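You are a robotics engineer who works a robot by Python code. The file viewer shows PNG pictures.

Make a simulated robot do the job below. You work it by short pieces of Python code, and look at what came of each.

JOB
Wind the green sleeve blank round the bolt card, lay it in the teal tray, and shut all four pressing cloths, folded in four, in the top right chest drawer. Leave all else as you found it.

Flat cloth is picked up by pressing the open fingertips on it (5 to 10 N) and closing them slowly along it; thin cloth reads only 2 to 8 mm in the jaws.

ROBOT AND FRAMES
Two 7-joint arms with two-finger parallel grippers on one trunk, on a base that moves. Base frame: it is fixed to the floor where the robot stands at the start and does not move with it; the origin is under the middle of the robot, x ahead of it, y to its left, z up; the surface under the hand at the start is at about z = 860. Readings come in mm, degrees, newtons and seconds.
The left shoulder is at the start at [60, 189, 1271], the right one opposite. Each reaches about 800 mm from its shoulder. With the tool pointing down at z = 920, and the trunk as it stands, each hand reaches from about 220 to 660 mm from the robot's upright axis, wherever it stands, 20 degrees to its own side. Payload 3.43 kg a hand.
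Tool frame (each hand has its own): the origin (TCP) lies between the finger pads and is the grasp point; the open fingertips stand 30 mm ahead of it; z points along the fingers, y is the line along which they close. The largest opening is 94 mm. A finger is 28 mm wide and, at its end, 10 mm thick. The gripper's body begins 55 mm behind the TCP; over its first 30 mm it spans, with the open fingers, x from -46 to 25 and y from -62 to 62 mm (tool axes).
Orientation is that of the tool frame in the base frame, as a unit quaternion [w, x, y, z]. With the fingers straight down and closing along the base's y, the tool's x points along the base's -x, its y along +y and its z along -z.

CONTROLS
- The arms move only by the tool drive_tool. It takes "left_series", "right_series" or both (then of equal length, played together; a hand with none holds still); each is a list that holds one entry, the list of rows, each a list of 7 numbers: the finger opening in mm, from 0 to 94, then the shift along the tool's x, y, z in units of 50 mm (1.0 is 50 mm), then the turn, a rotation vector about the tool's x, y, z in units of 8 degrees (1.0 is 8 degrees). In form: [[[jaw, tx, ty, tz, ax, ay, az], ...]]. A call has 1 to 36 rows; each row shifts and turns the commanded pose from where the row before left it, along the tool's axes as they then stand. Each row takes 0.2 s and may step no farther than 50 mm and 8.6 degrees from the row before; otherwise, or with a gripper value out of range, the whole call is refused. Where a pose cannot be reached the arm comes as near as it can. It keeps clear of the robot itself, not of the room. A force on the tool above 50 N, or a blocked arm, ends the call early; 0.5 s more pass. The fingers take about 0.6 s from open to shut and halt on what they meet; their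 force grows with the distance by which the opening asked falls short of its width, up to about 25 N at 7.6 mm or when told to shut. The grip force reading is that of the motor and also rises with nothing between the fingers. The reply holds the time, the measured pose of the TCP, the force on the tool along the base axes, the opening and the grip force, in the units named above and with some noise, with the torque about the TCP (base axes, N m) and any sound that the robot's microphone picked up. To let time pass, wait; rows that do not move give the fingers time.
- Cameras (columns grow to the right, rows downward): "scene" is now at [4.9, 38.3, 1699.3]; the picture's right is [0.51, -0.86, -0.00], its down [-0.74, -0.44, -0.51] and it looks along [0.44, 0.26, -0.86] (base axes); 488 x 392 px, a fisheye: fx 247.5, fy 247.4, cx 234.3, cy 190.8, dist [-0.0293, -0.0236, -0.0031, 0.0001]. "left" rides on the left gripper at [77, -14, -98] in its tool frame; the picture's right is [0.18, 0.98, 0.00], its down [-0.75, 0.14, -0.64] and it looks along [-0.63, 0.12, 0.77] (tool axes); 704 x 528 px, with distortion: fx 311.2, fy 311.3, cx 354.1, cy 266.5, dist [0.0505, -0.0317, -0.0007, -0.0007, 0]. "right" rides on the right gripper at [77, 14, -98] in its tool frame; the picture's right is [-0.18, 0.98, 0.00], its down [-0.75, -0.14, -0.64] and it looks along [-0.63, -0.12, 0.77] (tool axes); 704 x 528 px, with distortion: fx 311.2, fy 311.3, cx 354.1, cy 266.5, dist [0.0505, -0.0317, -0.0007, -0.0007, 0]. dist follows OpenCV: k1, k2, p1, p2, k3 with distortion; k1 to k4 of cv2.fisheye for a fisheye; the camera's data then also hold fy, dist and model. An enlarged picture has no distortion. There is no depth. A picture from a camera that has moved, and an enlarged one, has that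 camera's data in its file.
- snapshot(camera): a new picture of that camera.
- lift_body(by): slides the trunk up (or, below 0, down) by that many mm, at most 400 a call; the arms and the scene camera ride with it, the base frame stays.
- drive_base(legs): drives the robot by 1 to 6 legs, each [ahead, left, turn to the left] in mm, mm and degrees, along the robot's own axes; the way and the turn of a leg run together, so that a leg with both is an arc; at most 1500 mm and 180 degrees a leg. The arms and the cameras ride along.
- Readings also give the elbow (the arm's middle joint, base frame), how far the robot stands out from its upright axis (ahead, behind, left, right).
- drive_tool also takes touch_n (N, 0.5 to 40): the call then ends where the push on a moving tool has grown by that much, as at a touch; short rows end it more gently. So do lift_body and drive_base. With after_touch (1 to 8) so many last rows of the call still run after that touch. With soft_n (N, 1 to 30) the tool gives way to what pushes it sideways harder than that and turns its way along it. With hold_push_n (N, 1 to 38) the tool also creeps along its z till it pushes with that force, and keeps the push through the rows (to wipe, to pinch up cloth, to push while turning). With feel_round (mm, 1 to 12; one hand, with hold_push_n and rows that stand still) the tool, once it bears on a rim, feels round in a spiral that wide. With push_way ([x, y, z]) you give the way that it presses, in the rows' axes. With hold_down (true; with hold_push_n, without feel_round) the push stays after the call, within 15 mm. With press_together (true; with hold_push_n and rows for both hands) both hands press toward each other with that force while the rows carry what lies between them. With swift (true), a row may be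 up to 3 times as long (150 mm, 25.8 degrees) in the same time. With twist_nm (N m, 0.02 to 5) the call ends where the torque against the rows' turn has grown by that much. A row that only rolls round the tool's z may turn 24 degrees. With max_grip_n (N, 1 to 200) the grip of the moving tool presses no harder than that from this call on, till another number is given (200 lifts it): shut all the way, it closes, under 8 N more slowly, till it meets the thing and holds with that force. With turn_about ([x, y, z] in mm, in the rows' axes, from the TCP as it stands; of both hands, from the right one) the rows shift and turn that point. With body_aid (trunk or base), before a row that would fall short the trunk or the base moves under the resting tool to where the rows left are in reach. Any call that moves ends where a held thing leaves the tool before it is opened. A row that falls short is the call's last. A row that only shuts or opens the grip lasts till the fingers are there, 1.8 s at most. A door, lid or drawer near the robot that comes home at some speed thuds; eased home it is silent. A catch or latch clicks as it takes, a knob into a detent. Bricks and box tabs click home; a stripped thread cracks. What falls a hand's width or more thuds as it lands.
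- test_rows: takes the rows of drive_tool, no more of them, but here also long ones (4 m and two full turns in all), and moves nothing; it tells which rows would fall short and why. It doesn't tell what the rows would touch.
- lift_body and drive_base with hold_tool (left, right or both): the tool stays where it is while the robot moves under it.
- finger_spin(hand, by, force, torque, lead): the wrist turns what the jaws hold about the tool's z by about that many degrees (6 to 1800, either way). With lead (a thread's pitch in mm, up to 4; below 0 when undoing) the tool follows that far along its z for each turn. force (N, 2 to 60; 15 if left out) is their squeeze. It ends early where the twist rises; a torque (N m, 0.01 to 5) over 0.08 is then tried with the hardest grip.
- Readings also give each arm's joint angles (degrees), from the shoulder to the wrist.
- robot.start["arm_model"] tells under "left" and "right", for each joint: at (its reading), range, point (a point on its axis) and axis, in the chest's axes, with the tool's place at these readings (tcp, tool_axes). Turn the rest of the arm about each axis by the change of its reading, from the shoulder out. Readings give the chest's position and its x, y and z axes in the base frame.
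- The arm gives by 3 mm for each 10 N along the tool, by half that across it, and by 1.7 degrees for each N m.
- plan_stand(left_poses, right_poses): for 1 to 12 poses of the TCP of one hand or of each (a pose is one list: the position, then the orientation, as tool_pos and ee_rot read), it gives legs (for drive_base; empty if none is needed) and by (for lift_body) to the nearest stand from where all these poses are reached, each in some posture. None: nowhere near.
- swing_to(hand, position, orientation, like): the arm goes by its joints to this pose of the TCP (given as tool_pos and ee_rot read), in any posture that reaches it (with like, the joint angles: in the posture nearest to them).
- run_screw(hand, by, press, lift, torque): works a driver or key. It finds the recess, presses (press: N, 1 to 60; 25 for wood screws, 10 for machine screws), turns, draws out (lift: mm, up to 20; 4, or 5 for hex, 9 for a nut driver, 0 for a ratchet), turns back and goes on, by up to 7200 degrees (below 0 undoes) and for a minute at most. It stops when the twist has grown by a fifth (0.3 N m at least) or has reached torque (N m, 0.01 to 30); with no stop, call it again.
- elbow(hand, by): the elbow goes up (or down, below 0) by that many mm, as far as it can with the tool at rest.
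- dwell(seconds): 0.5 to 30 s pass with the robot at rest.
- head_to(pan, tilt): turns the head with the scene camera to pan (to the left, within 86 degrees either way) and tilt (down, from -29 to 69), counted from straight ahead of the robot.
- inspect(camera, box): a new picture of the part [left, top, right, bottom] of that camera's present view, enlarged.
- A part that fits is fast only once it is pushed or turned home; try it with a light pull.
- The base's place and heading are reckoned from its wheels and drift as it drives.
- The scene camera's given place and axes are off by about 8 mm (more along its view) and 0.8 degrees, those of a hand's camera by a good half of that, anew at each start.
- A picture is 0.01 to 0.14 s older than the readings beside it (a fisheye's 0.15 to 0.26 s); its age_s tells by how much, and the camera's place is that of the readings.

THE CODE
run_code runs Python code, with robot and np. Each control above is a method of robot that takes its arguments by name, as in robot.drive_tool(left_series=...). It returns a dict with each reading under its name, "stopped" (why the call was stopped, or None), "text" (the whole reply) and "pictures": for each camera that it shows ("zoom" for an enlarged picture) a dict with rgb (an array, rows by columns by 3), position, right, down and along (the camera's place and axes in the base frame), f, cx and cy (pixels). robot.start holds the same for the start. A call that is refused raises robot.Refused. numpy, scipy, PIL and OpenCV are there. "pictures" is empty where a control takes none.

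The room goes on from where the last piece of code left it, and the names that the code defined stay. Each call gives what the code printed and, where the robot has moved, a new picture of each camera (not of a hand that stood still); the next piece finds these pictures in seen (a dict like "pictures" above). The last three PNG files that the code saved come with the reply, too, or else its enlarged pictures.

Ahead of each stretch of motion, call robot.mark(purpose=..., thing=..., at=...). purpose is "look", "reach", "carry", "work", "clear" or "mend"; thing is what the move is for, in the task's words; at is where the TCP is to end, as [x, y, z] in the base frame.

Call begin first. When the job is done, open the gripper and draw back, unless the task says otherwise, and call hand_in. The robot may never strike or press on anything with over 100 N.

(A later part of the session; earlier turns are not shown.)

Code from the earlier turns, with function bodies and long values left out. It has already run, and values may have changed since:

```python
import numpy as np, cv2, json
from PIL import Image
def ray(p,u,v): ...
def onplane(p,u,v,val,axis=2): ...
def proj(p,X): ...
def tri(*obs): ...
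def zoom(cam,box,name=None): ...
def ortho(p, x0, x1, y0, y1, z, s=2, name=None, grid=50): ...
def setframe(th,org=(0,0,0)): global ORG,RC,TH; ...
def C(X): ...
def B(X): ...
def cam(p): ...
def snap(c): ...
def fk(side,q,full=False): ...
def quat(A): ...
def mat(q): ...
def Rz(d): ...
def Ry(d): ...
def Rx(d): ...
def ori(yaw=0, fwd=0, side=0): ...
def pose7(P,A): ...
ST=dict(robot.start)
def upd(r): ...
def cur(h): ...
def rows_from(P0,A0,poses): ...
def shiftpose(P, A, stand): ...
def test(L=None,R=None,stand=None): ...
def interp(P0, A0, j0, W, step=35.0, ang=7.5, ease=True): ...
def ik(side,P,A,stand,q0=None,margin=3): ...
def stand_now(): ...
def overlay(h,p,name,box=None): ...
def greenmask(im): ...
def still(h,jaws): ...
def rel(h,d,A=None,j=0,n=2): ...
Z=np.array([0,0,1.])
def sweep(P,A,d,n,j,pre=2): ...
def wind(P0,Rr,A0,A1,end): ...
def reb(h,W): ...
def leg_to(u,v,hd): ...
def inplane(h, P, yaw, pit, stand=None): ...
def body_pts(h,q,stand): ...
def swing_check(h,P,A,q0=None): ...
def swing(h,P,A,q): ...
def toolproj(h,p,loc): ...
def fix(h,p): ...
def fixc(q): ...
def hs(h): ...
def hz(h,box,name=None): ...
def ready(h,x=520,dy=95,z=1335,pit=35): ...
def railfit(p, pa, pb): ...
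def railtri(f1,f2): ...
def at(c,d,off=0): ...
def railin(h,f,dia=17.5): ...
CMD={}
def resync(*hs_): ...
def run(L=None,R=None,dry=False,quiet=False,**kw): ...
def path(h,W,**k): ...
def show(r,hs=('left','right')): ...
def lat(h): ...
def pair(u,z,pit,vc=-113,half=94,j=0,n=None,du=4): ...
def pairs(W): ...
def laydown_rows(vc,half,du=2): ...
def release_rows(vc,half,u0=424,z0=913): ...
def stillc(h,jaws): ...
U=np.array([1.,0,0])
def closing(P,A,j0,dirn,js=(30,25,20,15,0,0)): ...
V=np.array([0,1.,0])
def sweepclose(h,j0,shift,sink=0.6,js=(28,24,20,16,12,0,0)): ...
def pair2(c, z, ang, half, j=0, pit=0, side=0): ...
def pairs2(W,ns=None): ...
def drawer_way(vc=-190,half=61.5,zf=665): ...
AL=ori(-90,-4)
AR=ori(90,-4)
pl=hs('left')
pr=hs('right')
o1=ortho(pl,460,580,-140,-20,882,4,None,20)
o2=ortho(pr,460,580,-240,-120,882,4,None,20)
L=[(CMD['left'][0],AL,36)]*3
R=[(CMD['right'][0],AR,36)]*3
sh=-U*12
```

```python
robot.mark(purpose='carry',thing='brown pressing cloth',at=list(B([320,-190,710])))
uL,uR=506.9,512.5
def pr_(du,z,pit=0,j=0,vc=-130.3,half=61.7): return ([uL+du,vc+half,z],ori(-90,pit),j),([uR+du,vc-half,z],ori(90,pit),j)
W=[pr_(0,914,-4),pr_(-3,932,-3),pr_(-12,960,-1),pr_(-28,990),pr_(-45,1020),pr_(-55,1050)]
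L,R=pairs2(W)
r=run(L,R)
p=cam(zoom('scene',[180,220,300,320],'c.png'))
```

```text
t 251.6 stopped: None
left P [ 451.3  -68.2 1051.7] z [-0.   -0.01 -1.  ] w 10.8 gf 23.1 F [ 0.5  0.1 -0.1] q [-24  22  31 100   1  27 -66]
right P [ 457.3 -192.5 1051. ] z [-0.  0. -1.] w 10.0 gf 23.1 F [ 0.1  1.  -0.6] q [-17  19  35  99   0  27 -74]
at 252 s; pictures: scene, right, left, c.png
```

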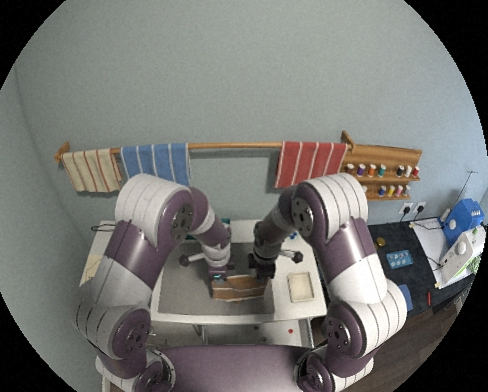

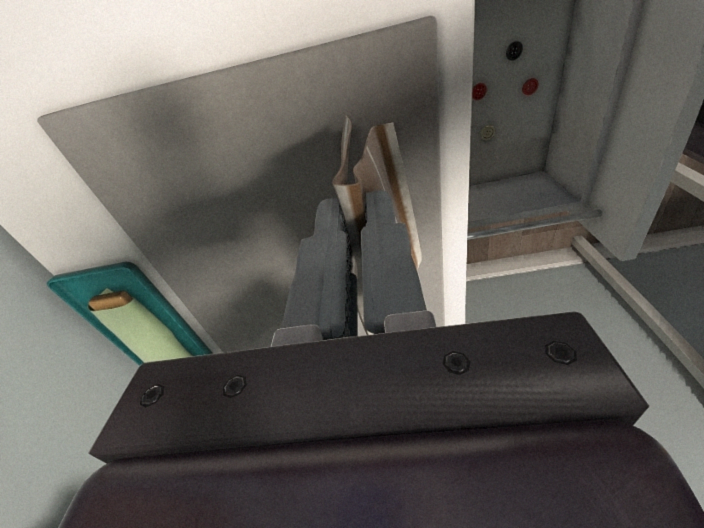

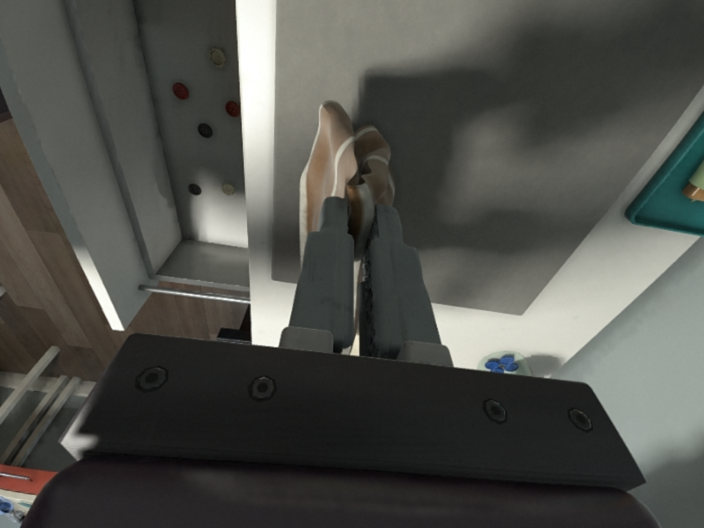

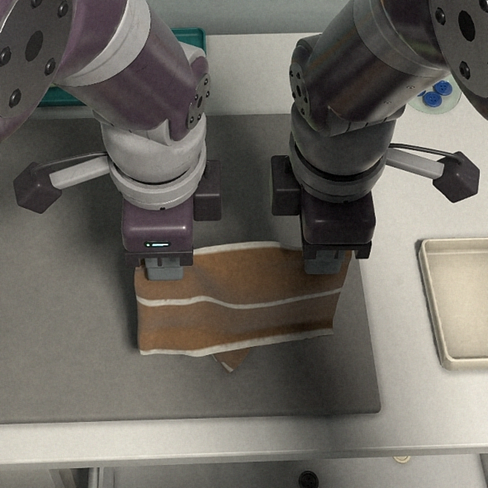

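```python
a=hz('left',[260,80,460,280],'a.png')
b=hz('right',[280,90,460,280],'b.png')
p=cam(zoom('scene',[205,262,275,312],'c.png'))
```

```text
at 254 s; pictures: a.png, b.png, c.png
```

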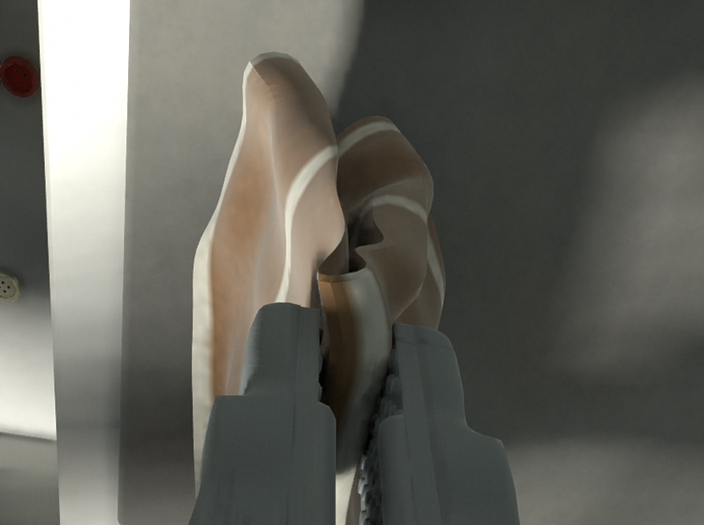

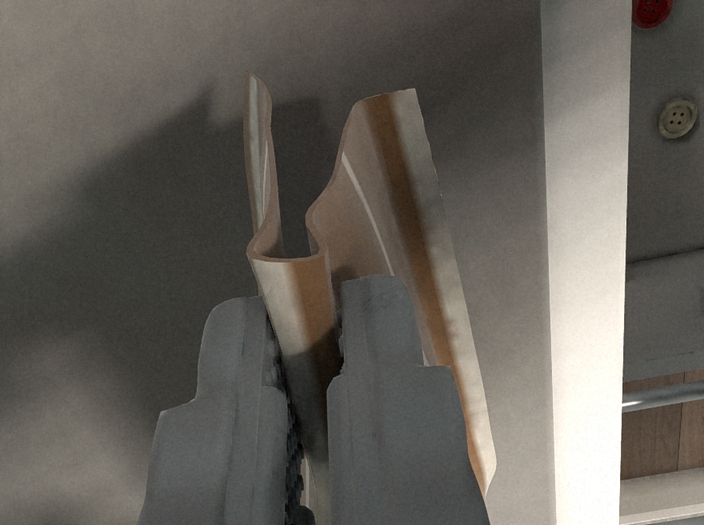

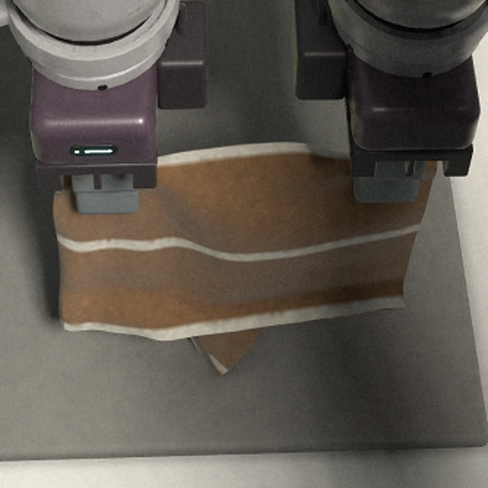

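```python
robot.mark(purpose='mend',thing='brown pressing cloth',at=list(B([560,-120,916])))
def pq(u,z,j=0,vc=-130.3,pit=0,half=61.7): return ([u-2.8,vc+half,z],ori(-90,pit),j),([u+2.8,vc-half,z],ori(90,pit),j)
W=[pq(455,1030),pq(462,1010),pq(480,988,0,-128),pq(503,966,0,-125),pq(526,945,0,-122),pq(545,927,0,-119),pq(556,917,0,-117)]
L,R=pairs2(W)
run(L,R,dry=True)
r=run(L,R)
pl=hs('left');pr=hs('right')
o1=ortho(pl,380,640,-260,20,884,2,None,20);o2=ortho(pr,380,640,-260,20,884,2,None,20)
Image.fromarray(np.hstack([o1,o2])).save('c.png')
```

```text
7 rows: every row is in reach
t 256.0 stopped: None
left P [552.8 -54.1 918.1] z [-0. -0. -1.] w 10.8 gf 22.7 F [-0.1  0.2  0.4] q [-17  55  27  70   0  28 -73]
right P [ 558.9 -178.4  917.8] z [-0.  0. -1.] w 10.0 gf 23.5 F [-0.4  0.5 -0.6] q [-15  54  29  68   0  29 -75]
at 256 s; pictures: scene, right, left, c.png
```

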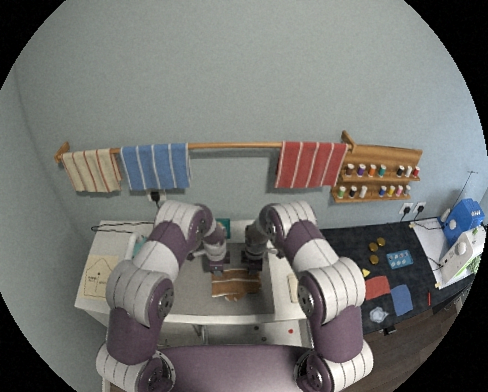

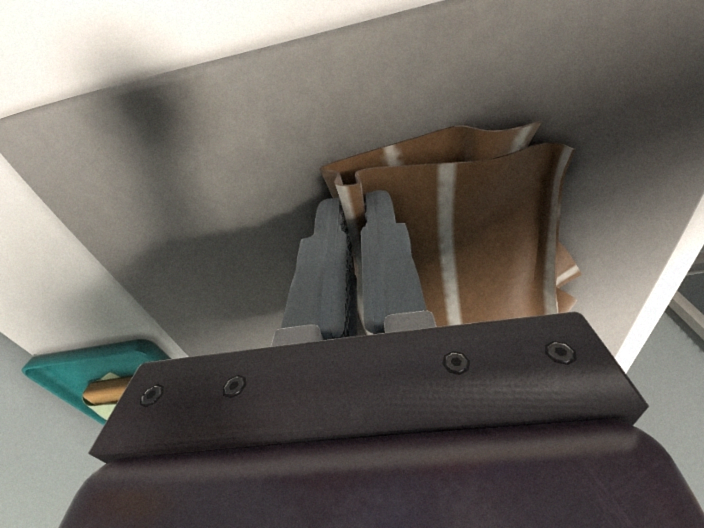

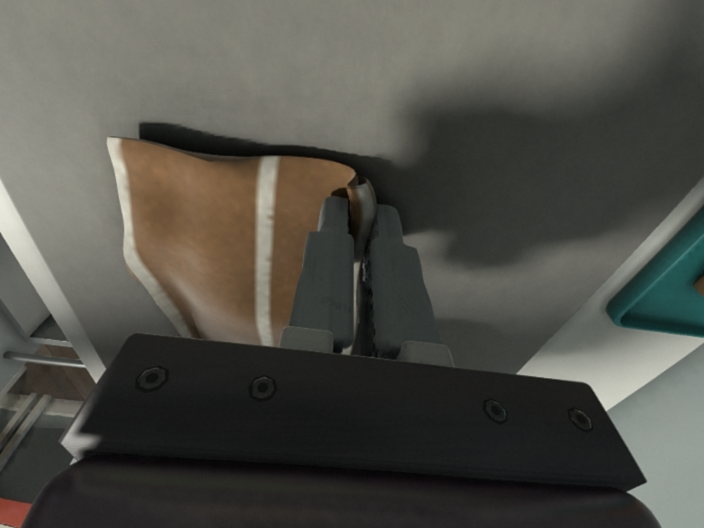

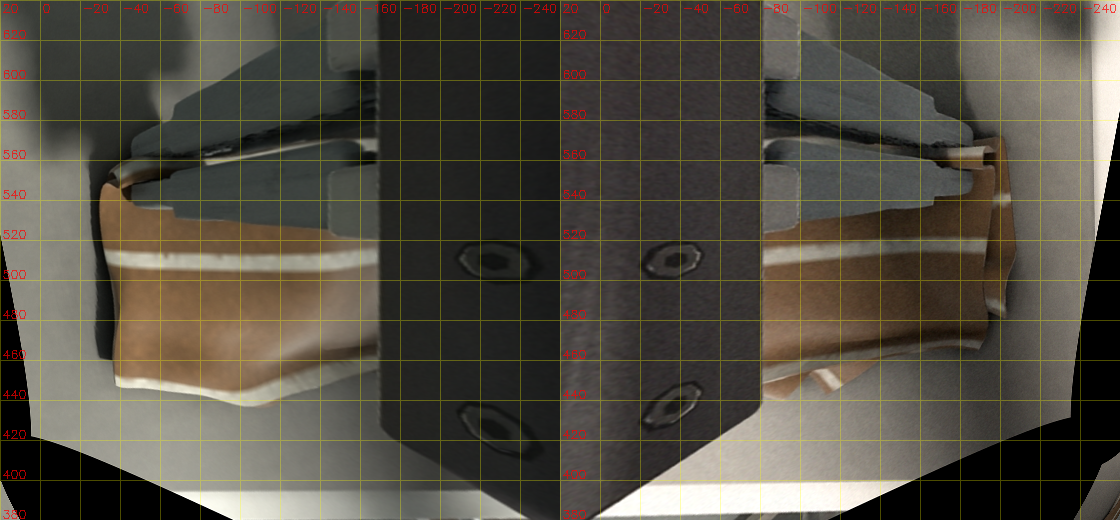

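```python
robot.mark(purpose='mend',thing='brown pressing cloth',at=list(B([515,-40,965])))
W=[pq(558,916,20,-117),pq(568,916,24,-117),pq(582,917,26,-117),pq(586,940,30,-117)]
L,R=pairs2(W)
L=L+interp(L[-1][0],L[-1][1],30,[([570,-35,975],ori(-70),36,3),([535,-25,985],ori(-35),40,5),([515,-35,965],ori(0),44,5)])
R=R+interp(R[-1][0],R[-1][1],30,[([570,-230,990],ori(90),36,3),([500,-330,1080],ori(90),46,10)])
run(L,R,dry=True)
r=run(L,R)
pl=hs('left')
o1=ortho(pl,400,640,-240,20,884,3,'c.png',20)
p=cam(zoom('scene',[195,250,285,318],'a.png'))
```

```text
17 rows: every row is in reach
t 260.2 stopped: None
left P [515.  -35.2 966.4] z [-0. -0. -1.] w 42.8 gf 0.0 F [-0.1  0.1  0.1] q [-16  41  31  84   0  24  17]
right P [ 500.4 -330.9 1080.4] z [-0.01  0.01 -1.  ] w 46.0 gf 0.1 F [-0.1  0.4 -0.5] q [  5  20  32  94   1  35 -96]
at 260 s; pictures: scene, right, left, c.png, a.png
```

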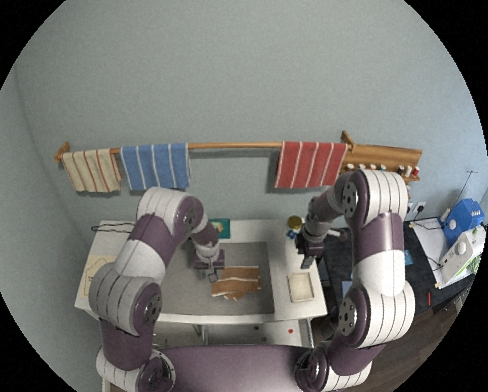

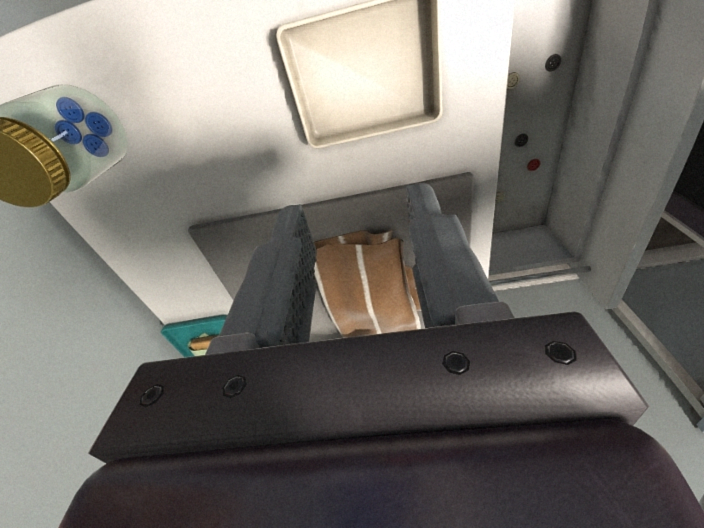

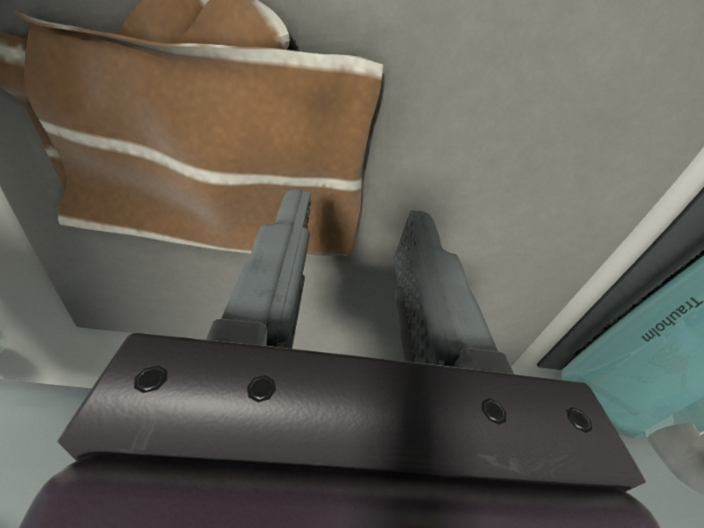

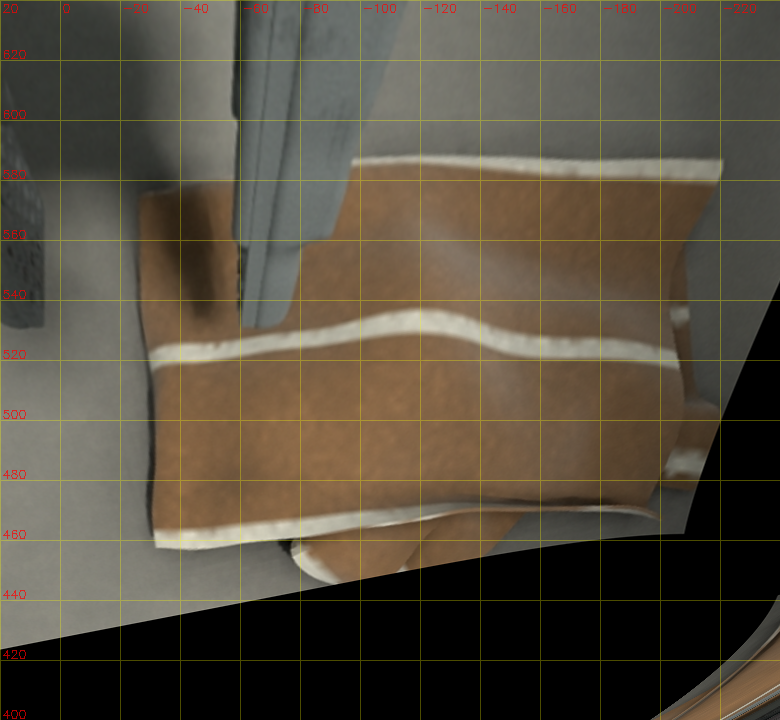

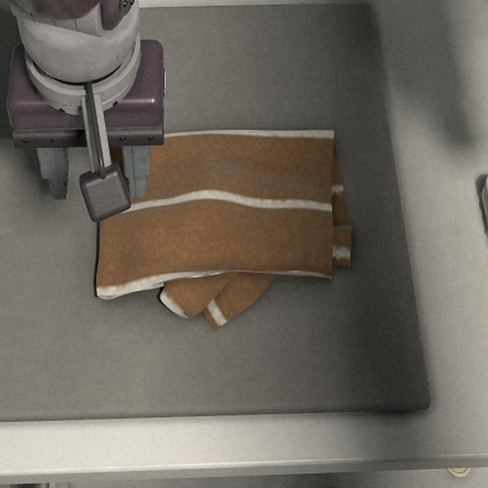

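```python
robot.mark(purpose='mend',thing='brown pressing cloth',at=list(B([480,-48,908])))
A=ori(0,0,-3)
r=run(path('left',[([484,-40,932],A,28,2),([480,-42,910],A,28,2)]),None)
pl=hs('left');o1=ortho(pl,440,560,-120,0,882,4,'c.png',20)
r=run([(CMD['left'][0],A,28)]*5,None,hold_push_n=5)
```

```text
t 261.4 stopped: None
left P [480.2 -42.  911.8] z [ 0.   -0.05 -1.  ] w 27.8 gf 0.0 F [-0.1  0.2  0.6] q [-18  44  37  84  12  14   6]
t 262.6 stopped: None
left P [479.9 -42.5 908. ] z [ 0.   -0.06 -1.  ] w 27.5 gf 0.1 F [0.  0.7 3.1] q [-18  45  38  83  13  13   5]
at 263 s; pictures: scene, left, c.png
```

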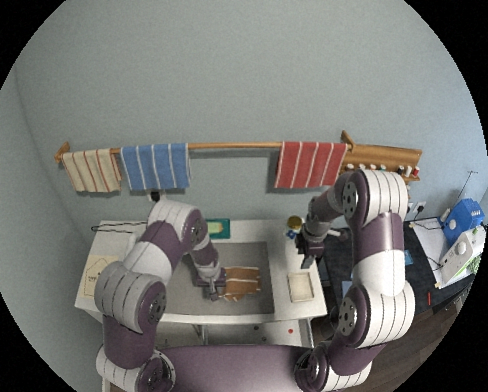

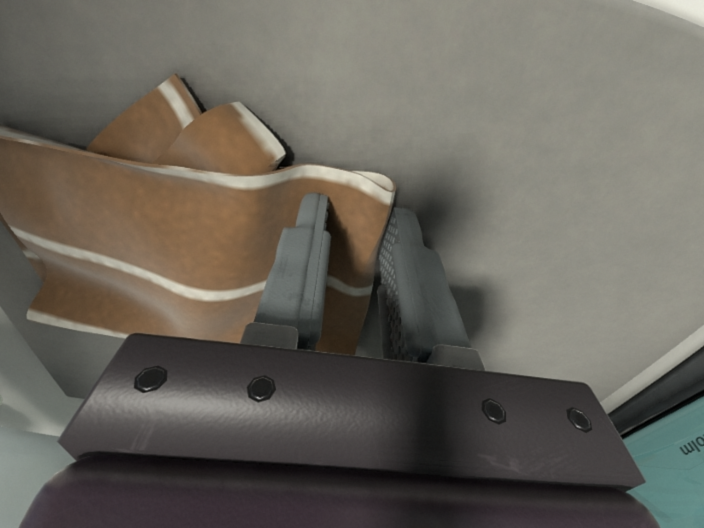

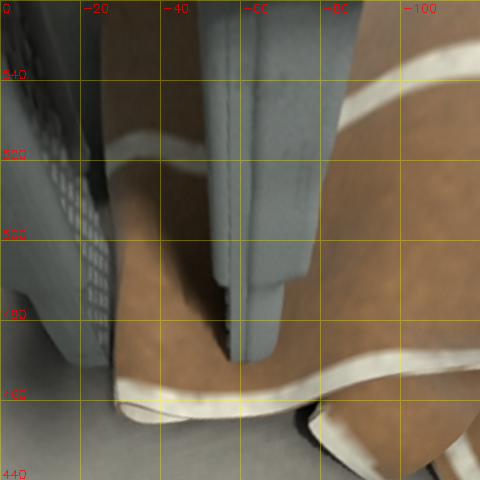

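```python
r=run(sweepclose('left',28,-V*9,js=(24,20,16,12,0,0)),None)
P=cur('left')[0]
if 1.5<ST['left_width']<9:
    L=path('left',[(P+Z*6,A,0,1),([490,-48,940],ori(-5),0,1),([515,-35,985],ori(-20),0,2),([545,-5,1010],ori(-42),0,3),([560,20,1010],ori(-57),0,2)])
    R=path('right',[([470,-220,1040],ori(30),34,8)])
    L=L+[L[-1]]*(len(R)-len(L))
    r=run(L,R)
    p=cam(zoom('scene',[185,240,285,318],'a.png'))
```

```text
t 264.1 stopped: None
left P [480.5 -50.6 908.1] z [ 0.   -0.05 -1.  ] w 9.2 gf 24.8 F [-0.8  2.1  5.2] q [-19  46  37  83  12  14   7]
at 264 s; pictures: scene, left
```

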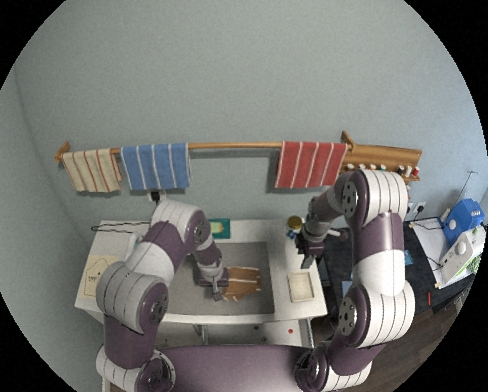

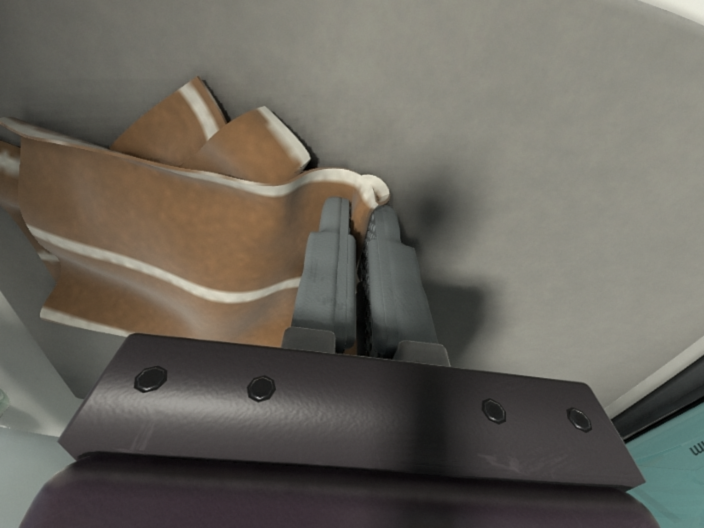

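```python
a=hz('left',[290,140,430,245],'a.png')
P=cur('left')[0]
L=path('left',[(P+Z*6,A,0,1),([488,-50,940],ori(-4),0,1),([503,-45,972],ori(-12),0,2)])
r=run(L,None)
p=cam(zoom('scene',[185,240,285,318],'b.png'))
```

```text
t 265.2 stopped: None
left P [503.  -45.  972.6] z [-0.01  0.   -1.  ] w 9.2 gf 25.0 F [0.3 0.3 0.2] q [-18  39  31  86   0  24   6]
at 265 s; pictures: scene, left, a.png, b.png
```

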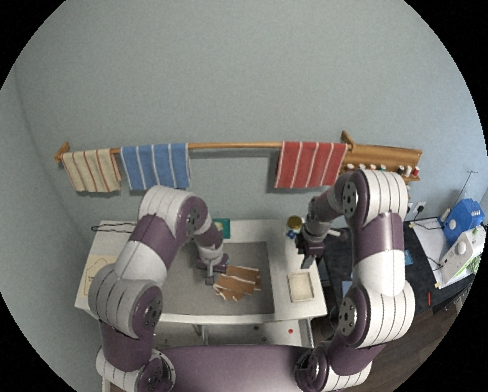

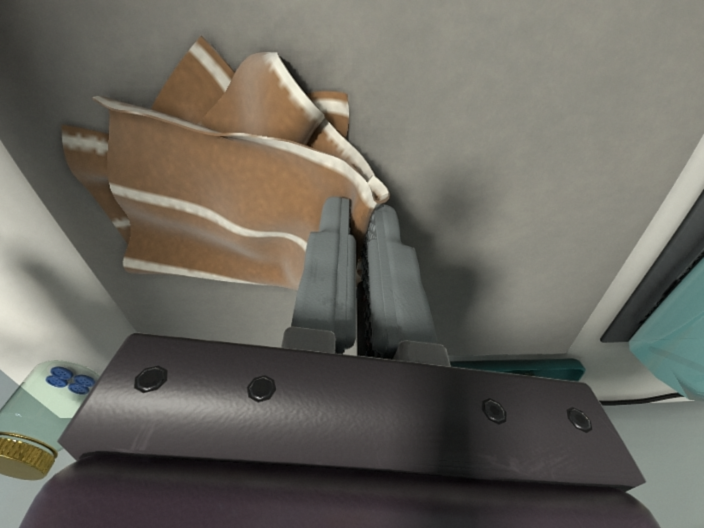

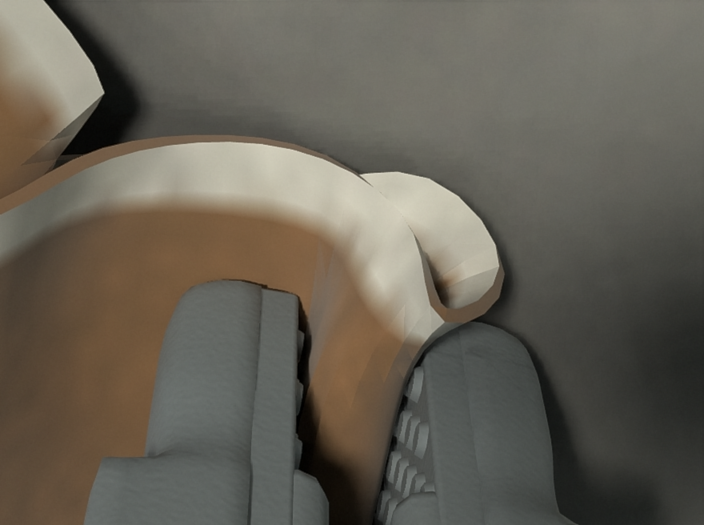

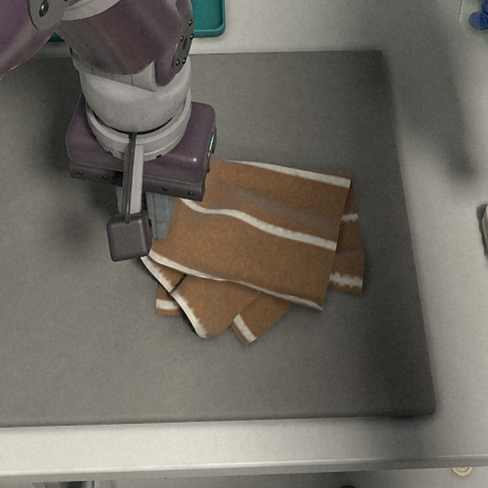

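```python
robot.mark(purpose='mend',thing='brown pressing cloth',at=list(B([480,-110,985])))
L=path('left',[([530,-38,1003],ori(-24),0,2),([575,-28,1018],ori(-42),0,3),([615,-15,1010],ori(-58),0,3),([640,-5,992],ori(-70),0,3)])
R=path('right',[([490,-250,1055],ori(55),38,5),([480,-110,985],ori(0),30,8)])
L=L+[L[-1]]*(len(R)-len(L))
run(L,R,dry=True)
r=run(L,R)
pr=hs('right');o1=ortho(pr,420,660,-240,20,882,3,'c.png',20)
p=cam(zoom('scene',[185,240,285,318],'b.png'))
```

```text
13 rows: every row is in reach
t 268.5 stopped: None
left P [640.3  -4.9 992. ] z [-0.    0.01 -1.  ] w 8.8 gf 24.4 F [0.  0.  0.2] q [-10  60  14  57   0  48 -60]
right P [ 479.6 -110.   986.1] z [-0.  0. -1.] w 28.8 gf 0.0 F [-0.2  0.8 -0.3] q [-27  35  34  85   1  26  27]
at 268 s; pictures: scene, right, left, c.png, b.png
```

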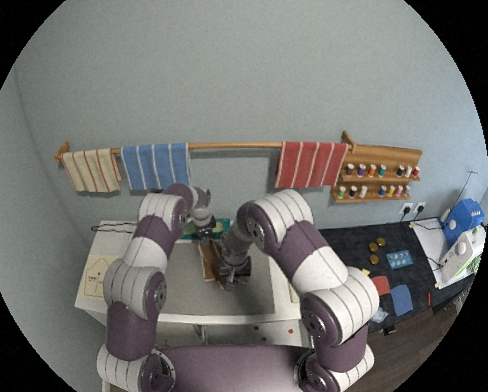

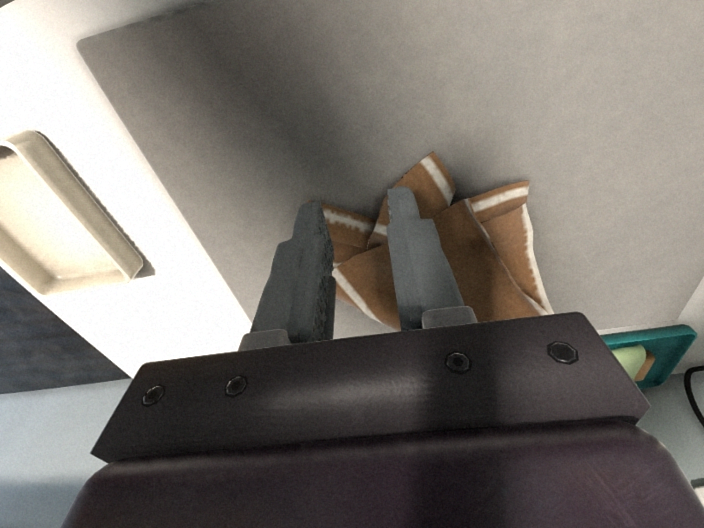

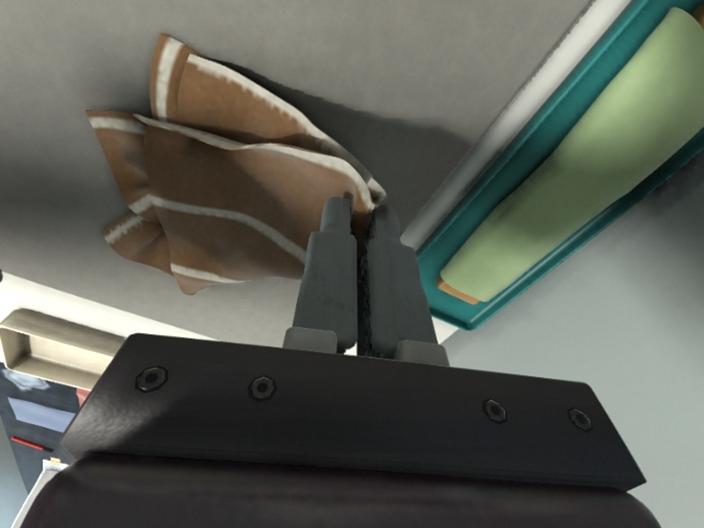

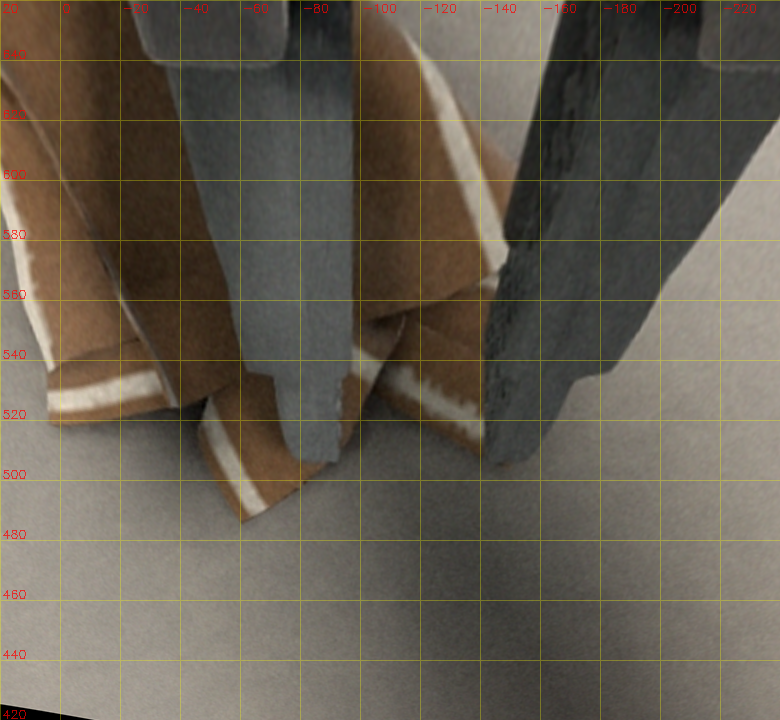

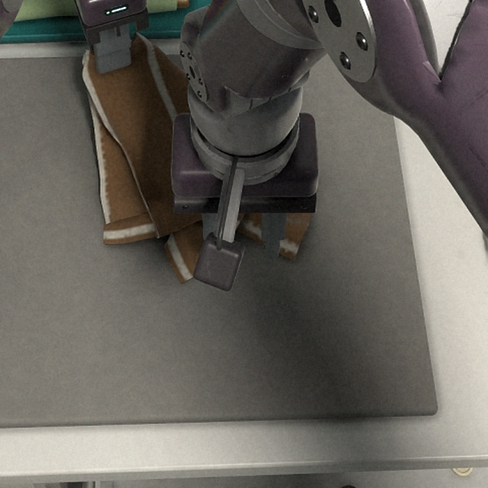

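```python
robot.mark(purpose='mend',thing='brown pressing cloth',at=list(B([490,20,1225])))
L=path('left',[([632,-3,1015],ori(-76),0,1),([605,0,1065],ori(-86),0,2),([560,8,1125],ori(-90,4),0,3),([515,16,1185],ori(-90,8),0,3),([490,20,1225],ori(-90,10),0,2)])
R=path('right',[([460,-200,1000],ori(30),30,4),([460,-240,1010],ori(60),30,5)])
R=R+[R[-1]]*(len(L)-len(R))
run(L,R,dry=True)
r=run(L,R)
p=cam(zoom('scene',[165,215,285,318],'b.png'))
```

```text
11 rows: every row is in reach
t 271.1 stopped: None
left P [ 490.7   19.6 1226.2] z [ 0.17  0.   -0.99] w 8.5 gf 24.9 F [0.3 0.1 0. ] q [-10   2  21 103  -3  44 -78]
right P [ 459.6 -239.9 1011. ] z [-0.  0. -1.] w 28.8 gf 0.1 F [ 0.   1.1 -0.5] q [ -9  23  39  98   0  20 -52]
at 272 s; pictures: scene, right, left, b.png
```

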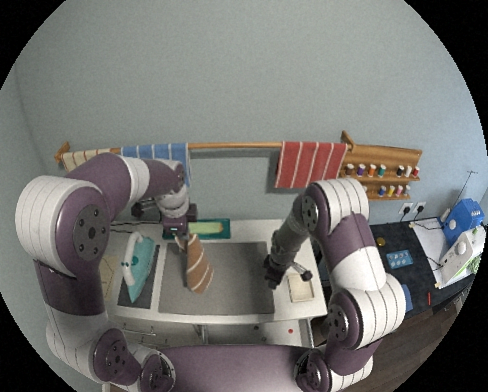

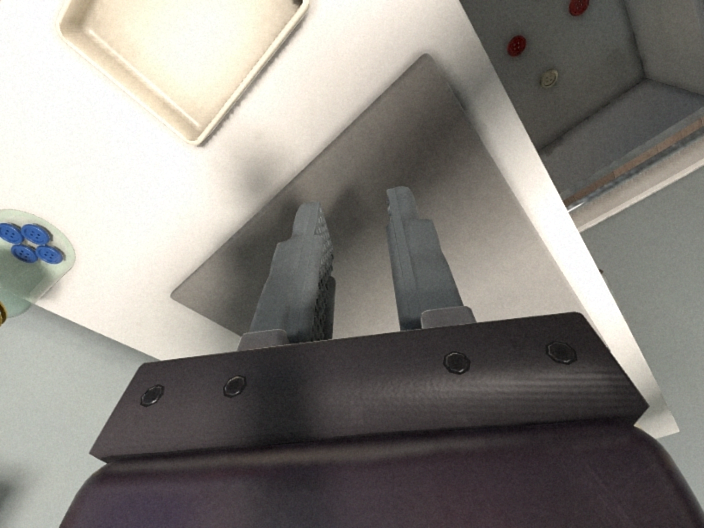

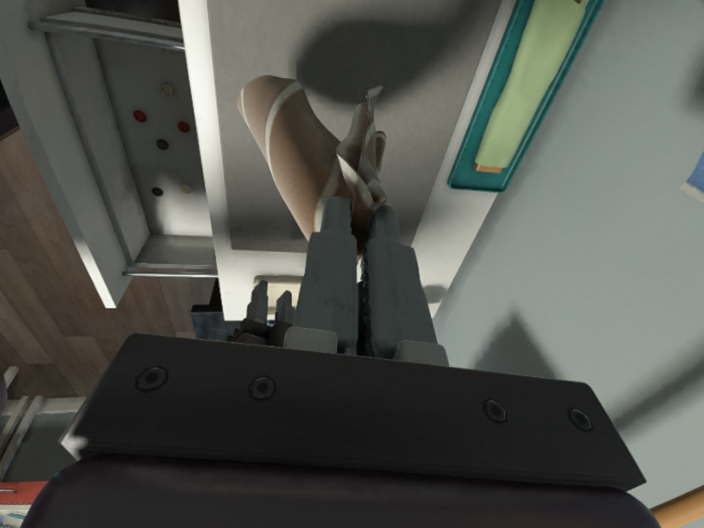

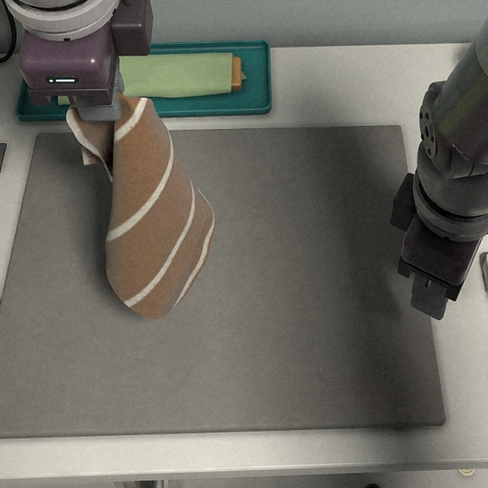

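```python
p=cam(zoom('scene',[170,225,240,300],'b.png'))
a=hz('left',[220,50,420,250],'a.png')
print(p['position'],p['rgb'].shape)
```

```text
[  94.91843621 -106.56331671 1721.        ] (488, 488, 3)
at 276 s; pictures: b.png, a.png
```

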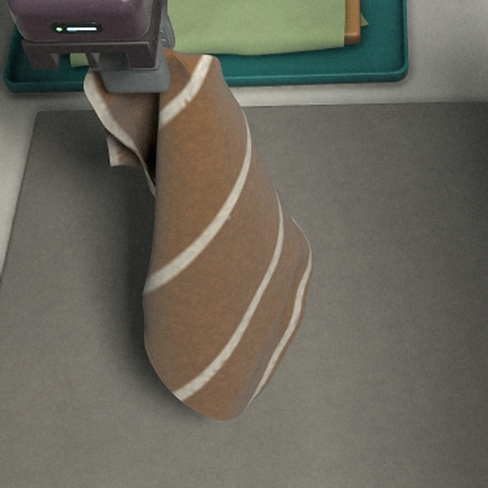

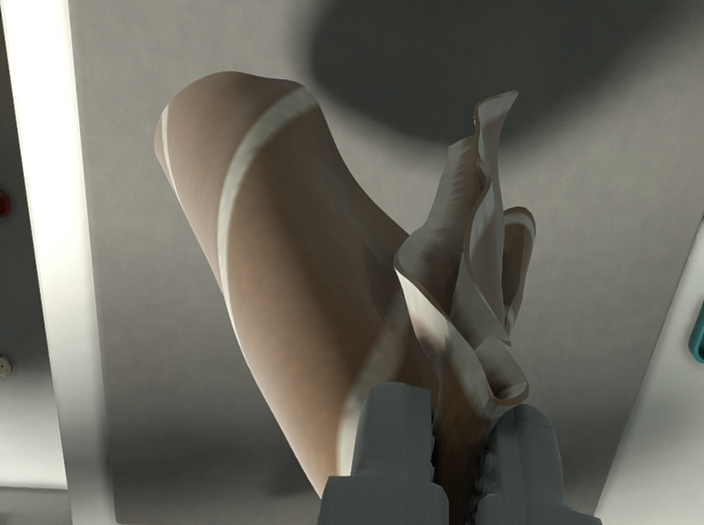

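```python
robot.mark(purpose='mend',thing='brown pressing cloth',at=list(B([505,105,975])))
L=path('left',[([505,-40,1222],ori(-90,8),0,2),([508,-80,1215],ori(-90,6),0,2),([508,-88,1198],ori(-90,5),0,2),([508,-60,1150],ori(-90,3),0,3),([508,-10,1085],ori(-90,0),0,4),([508,50,1022],ori(-90),0,4),([508,105,975],ori(-90),0,3)])
run(L,None,dry=True)
r=run(L,None)
p=cam(zoom('scene',[170,230,270,315],'b.png'))
o1=ortho(p,380,640,-240,120,884,2,'c.png',20)
```

```text
20 rows: every row is in reach
t 280.1 stopped: None
left P [507.9 105.3 974.8] z [ 0.  0. -1.] w 8.5 gf 24.8 F [ 0.2 -0.   0.1] q [  3  36  34  89   0  22 -93]
at 280 s; pictures: scene, left, b.png, c.png
```

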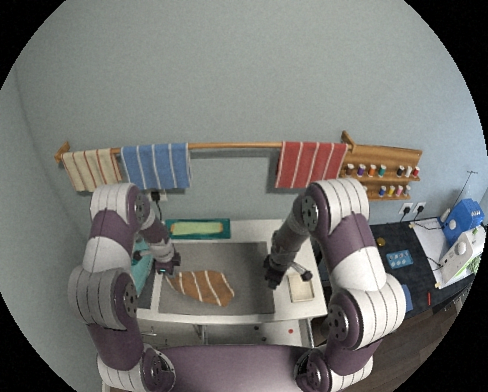

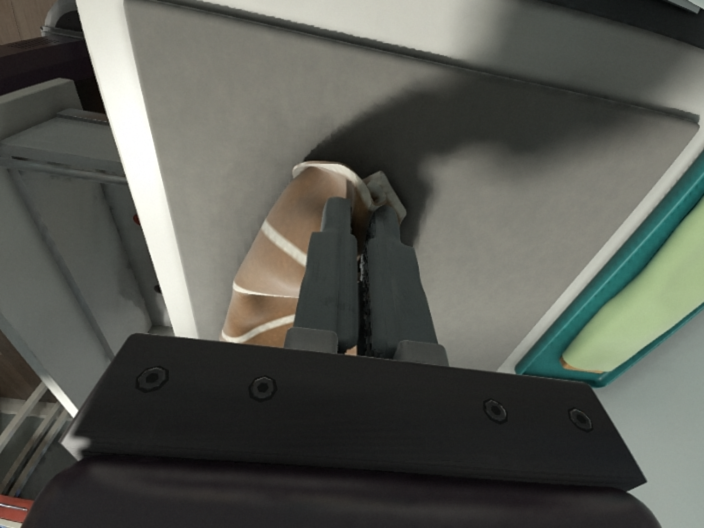

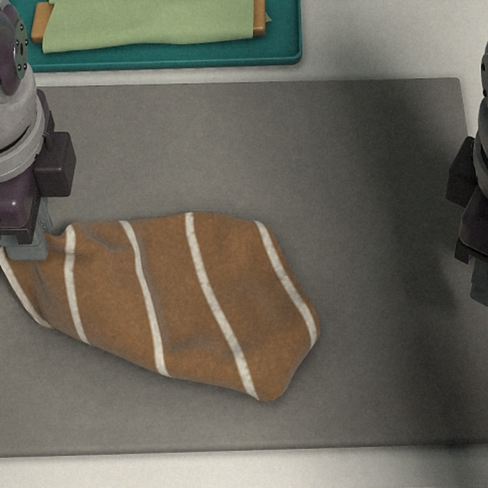

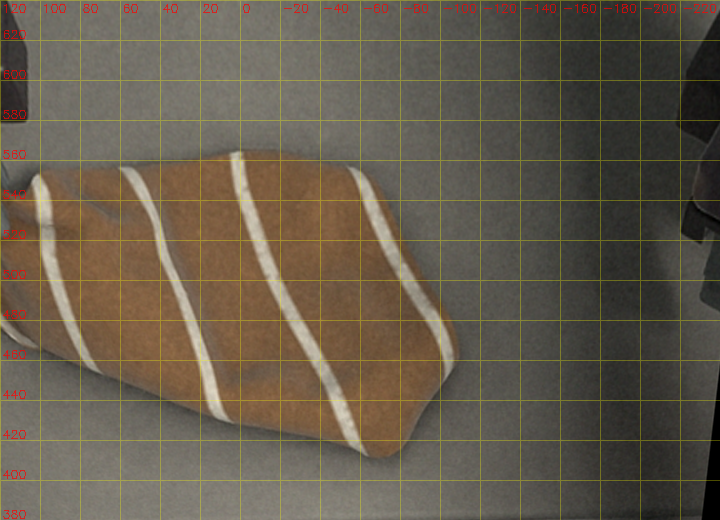

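```python
robot.mark(purpose='mend',thing='brown pressing cloth',at=list(B([543,-40,908])))
R=path('right',[([510,-120,990],ori(72),30,4),([540,-48,950],ori(80),30,4)])
r=run(None,R)
pr=hs('right');o1=ortho(pr,460,620,-140,40,882,4,'c.png',20)
b=hz('right',[200,80,460,330],'b.png')
```

```text
t 282.5 stopped: None
right P [539.5 -47.3 950.7] z [-0.  0. -1.] w 28.8 gf 0.0 F [-0.2  0.6 -0.7] q [-31  55  25  63   0  37 -50]
at 283 s; pictures: scene, right, c.png, b.png
```

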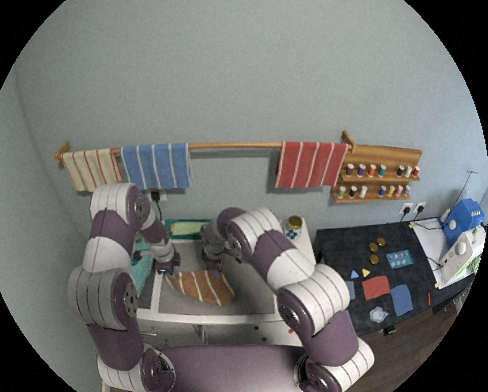

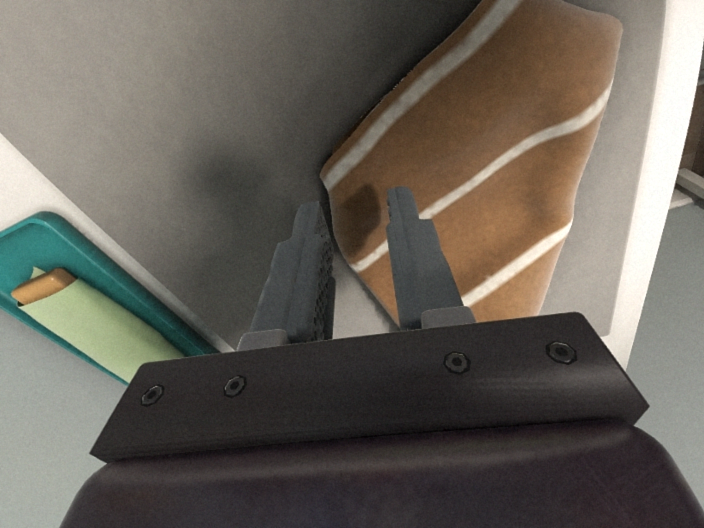

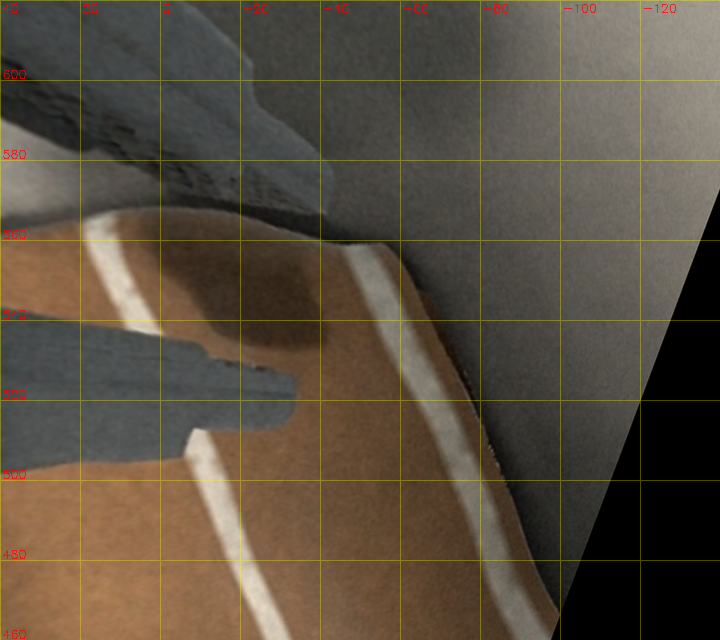

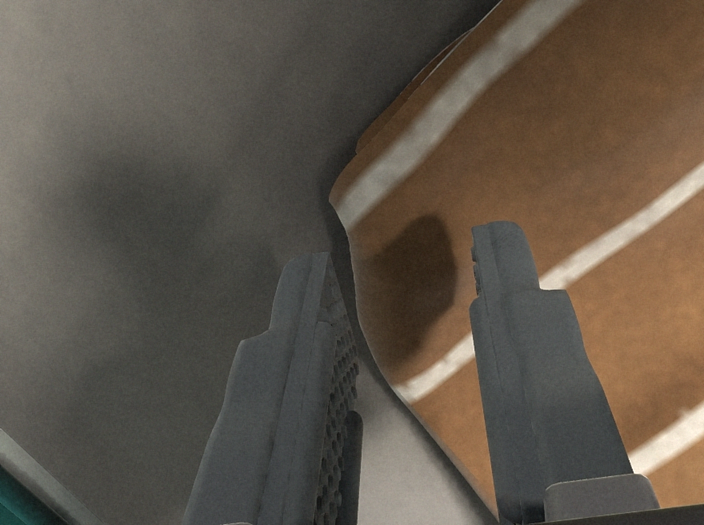

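```python
robot.mark(purpose='mend',thing='brown pressing cloth',at=list(B([556,20,908])))
L=path('left',[([520,150,950],ori(-90),0,4)])
R=path('right',[([553,14,935],ori(90,-3),28,4)])
run(L,R,dry=True)
r=run(L,R)
pr=hs('right');o1=ortho(pr,460,620,-100,80,882,4,'c.png',20)
p=cam(zoom('scene',[150,230,250,315],'b.png'))
```

```text
4 rows: every row is in reach
t 283.9 stopped: None
left P [520.3 150.7 950.4] z [ 0.  0. -1.] w 8.5 gf 25.5 F [-0.1  0.1  0.2] q [ 10  42  33  83   0  22 -99]
right P [552.3  14.6 936.6] z [-0.06  0.01 -1.  ] w 28.8 gf 0.1 F [-0.   0.8 -0.8] q [-35  72  14  46   3  51 -57]
at 284 s; pictures: scene, right, left, c.png, b.png
```

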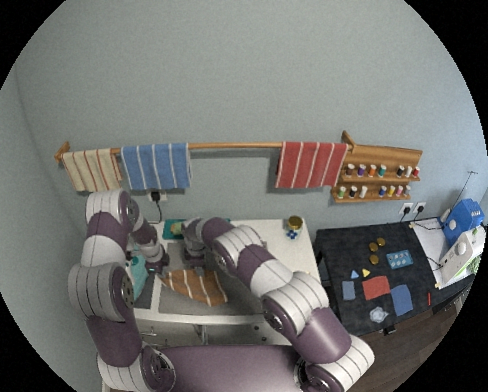

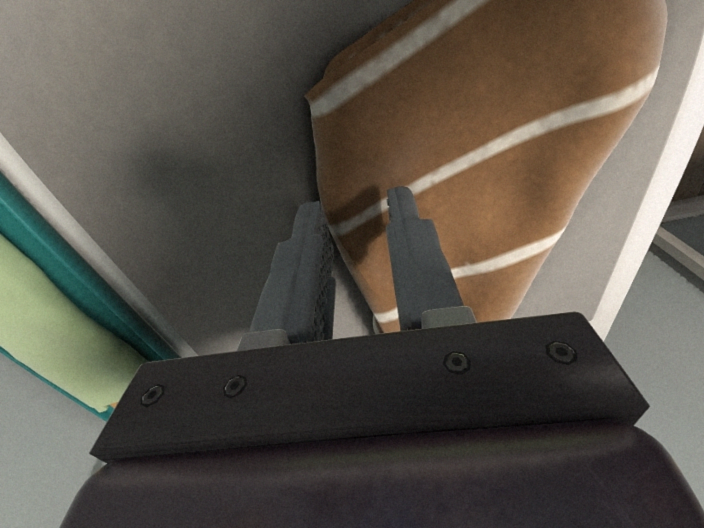

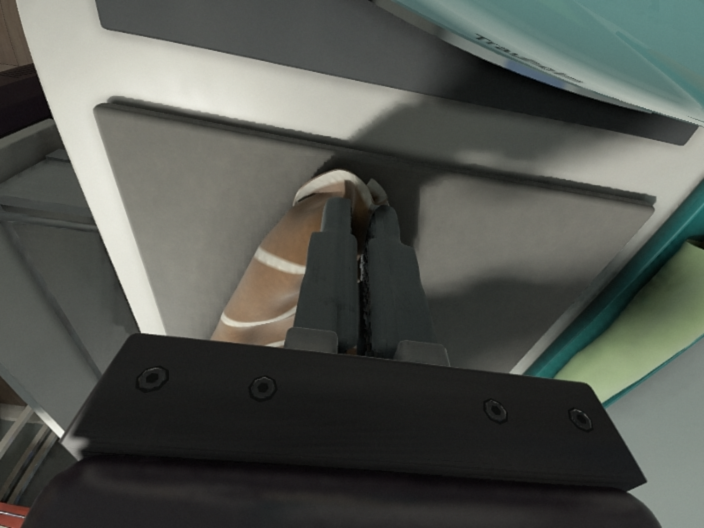

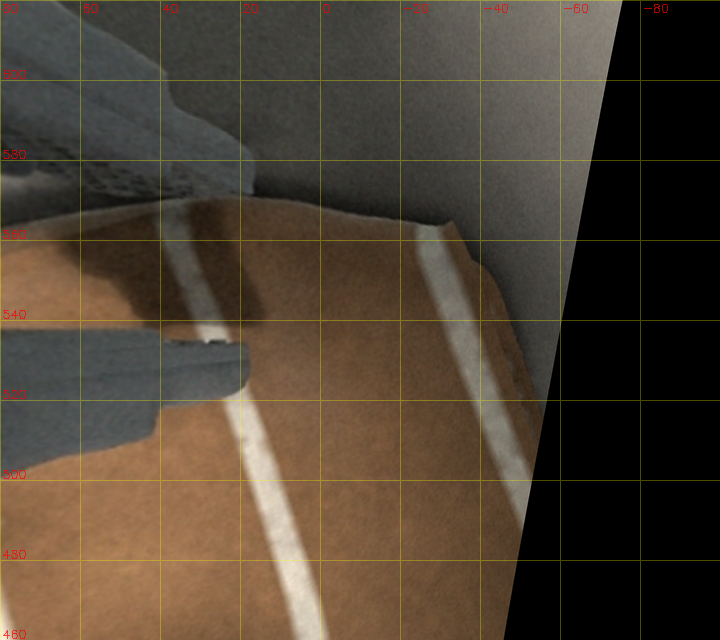

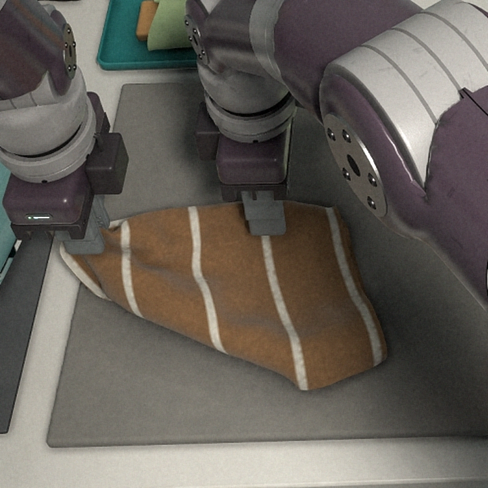

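```python
A=ori(90,-2.5)
R=path('right',[([560,26,920],A,28,1),([560.5,27,909.5],A,28,2)])
t=run(None,R,dry=True)
if 'every row' in t:
    r=run(None,R)
    pr=hs('right');o1=ortho(pr,500,620,-60,80,882,4,'c.png',20)
    r=run(None,[(CMD['right'][0],A,28)]*5,hold_push_n=5)
```

```text
3 rows: every row is in reach
t 285.0 stopped: None
right P [560.1  27.7 911.5] z [-0.05  0.   -1.  ] w 29.0 gf 0.2 F [-0.2  0.9  0. ] q [-36  81   9  37   2  54 -56]
t 286.3 stopped: None
right P [560.7  27.2 908.7] z [-0.04  0.01 -1.  ] w 29.0 gf 1.7 F [-1.2  1.1  4.2] q [-36  82   9  37   2  54 -56]
at 286 s; pictures: scene, right, c.png
```

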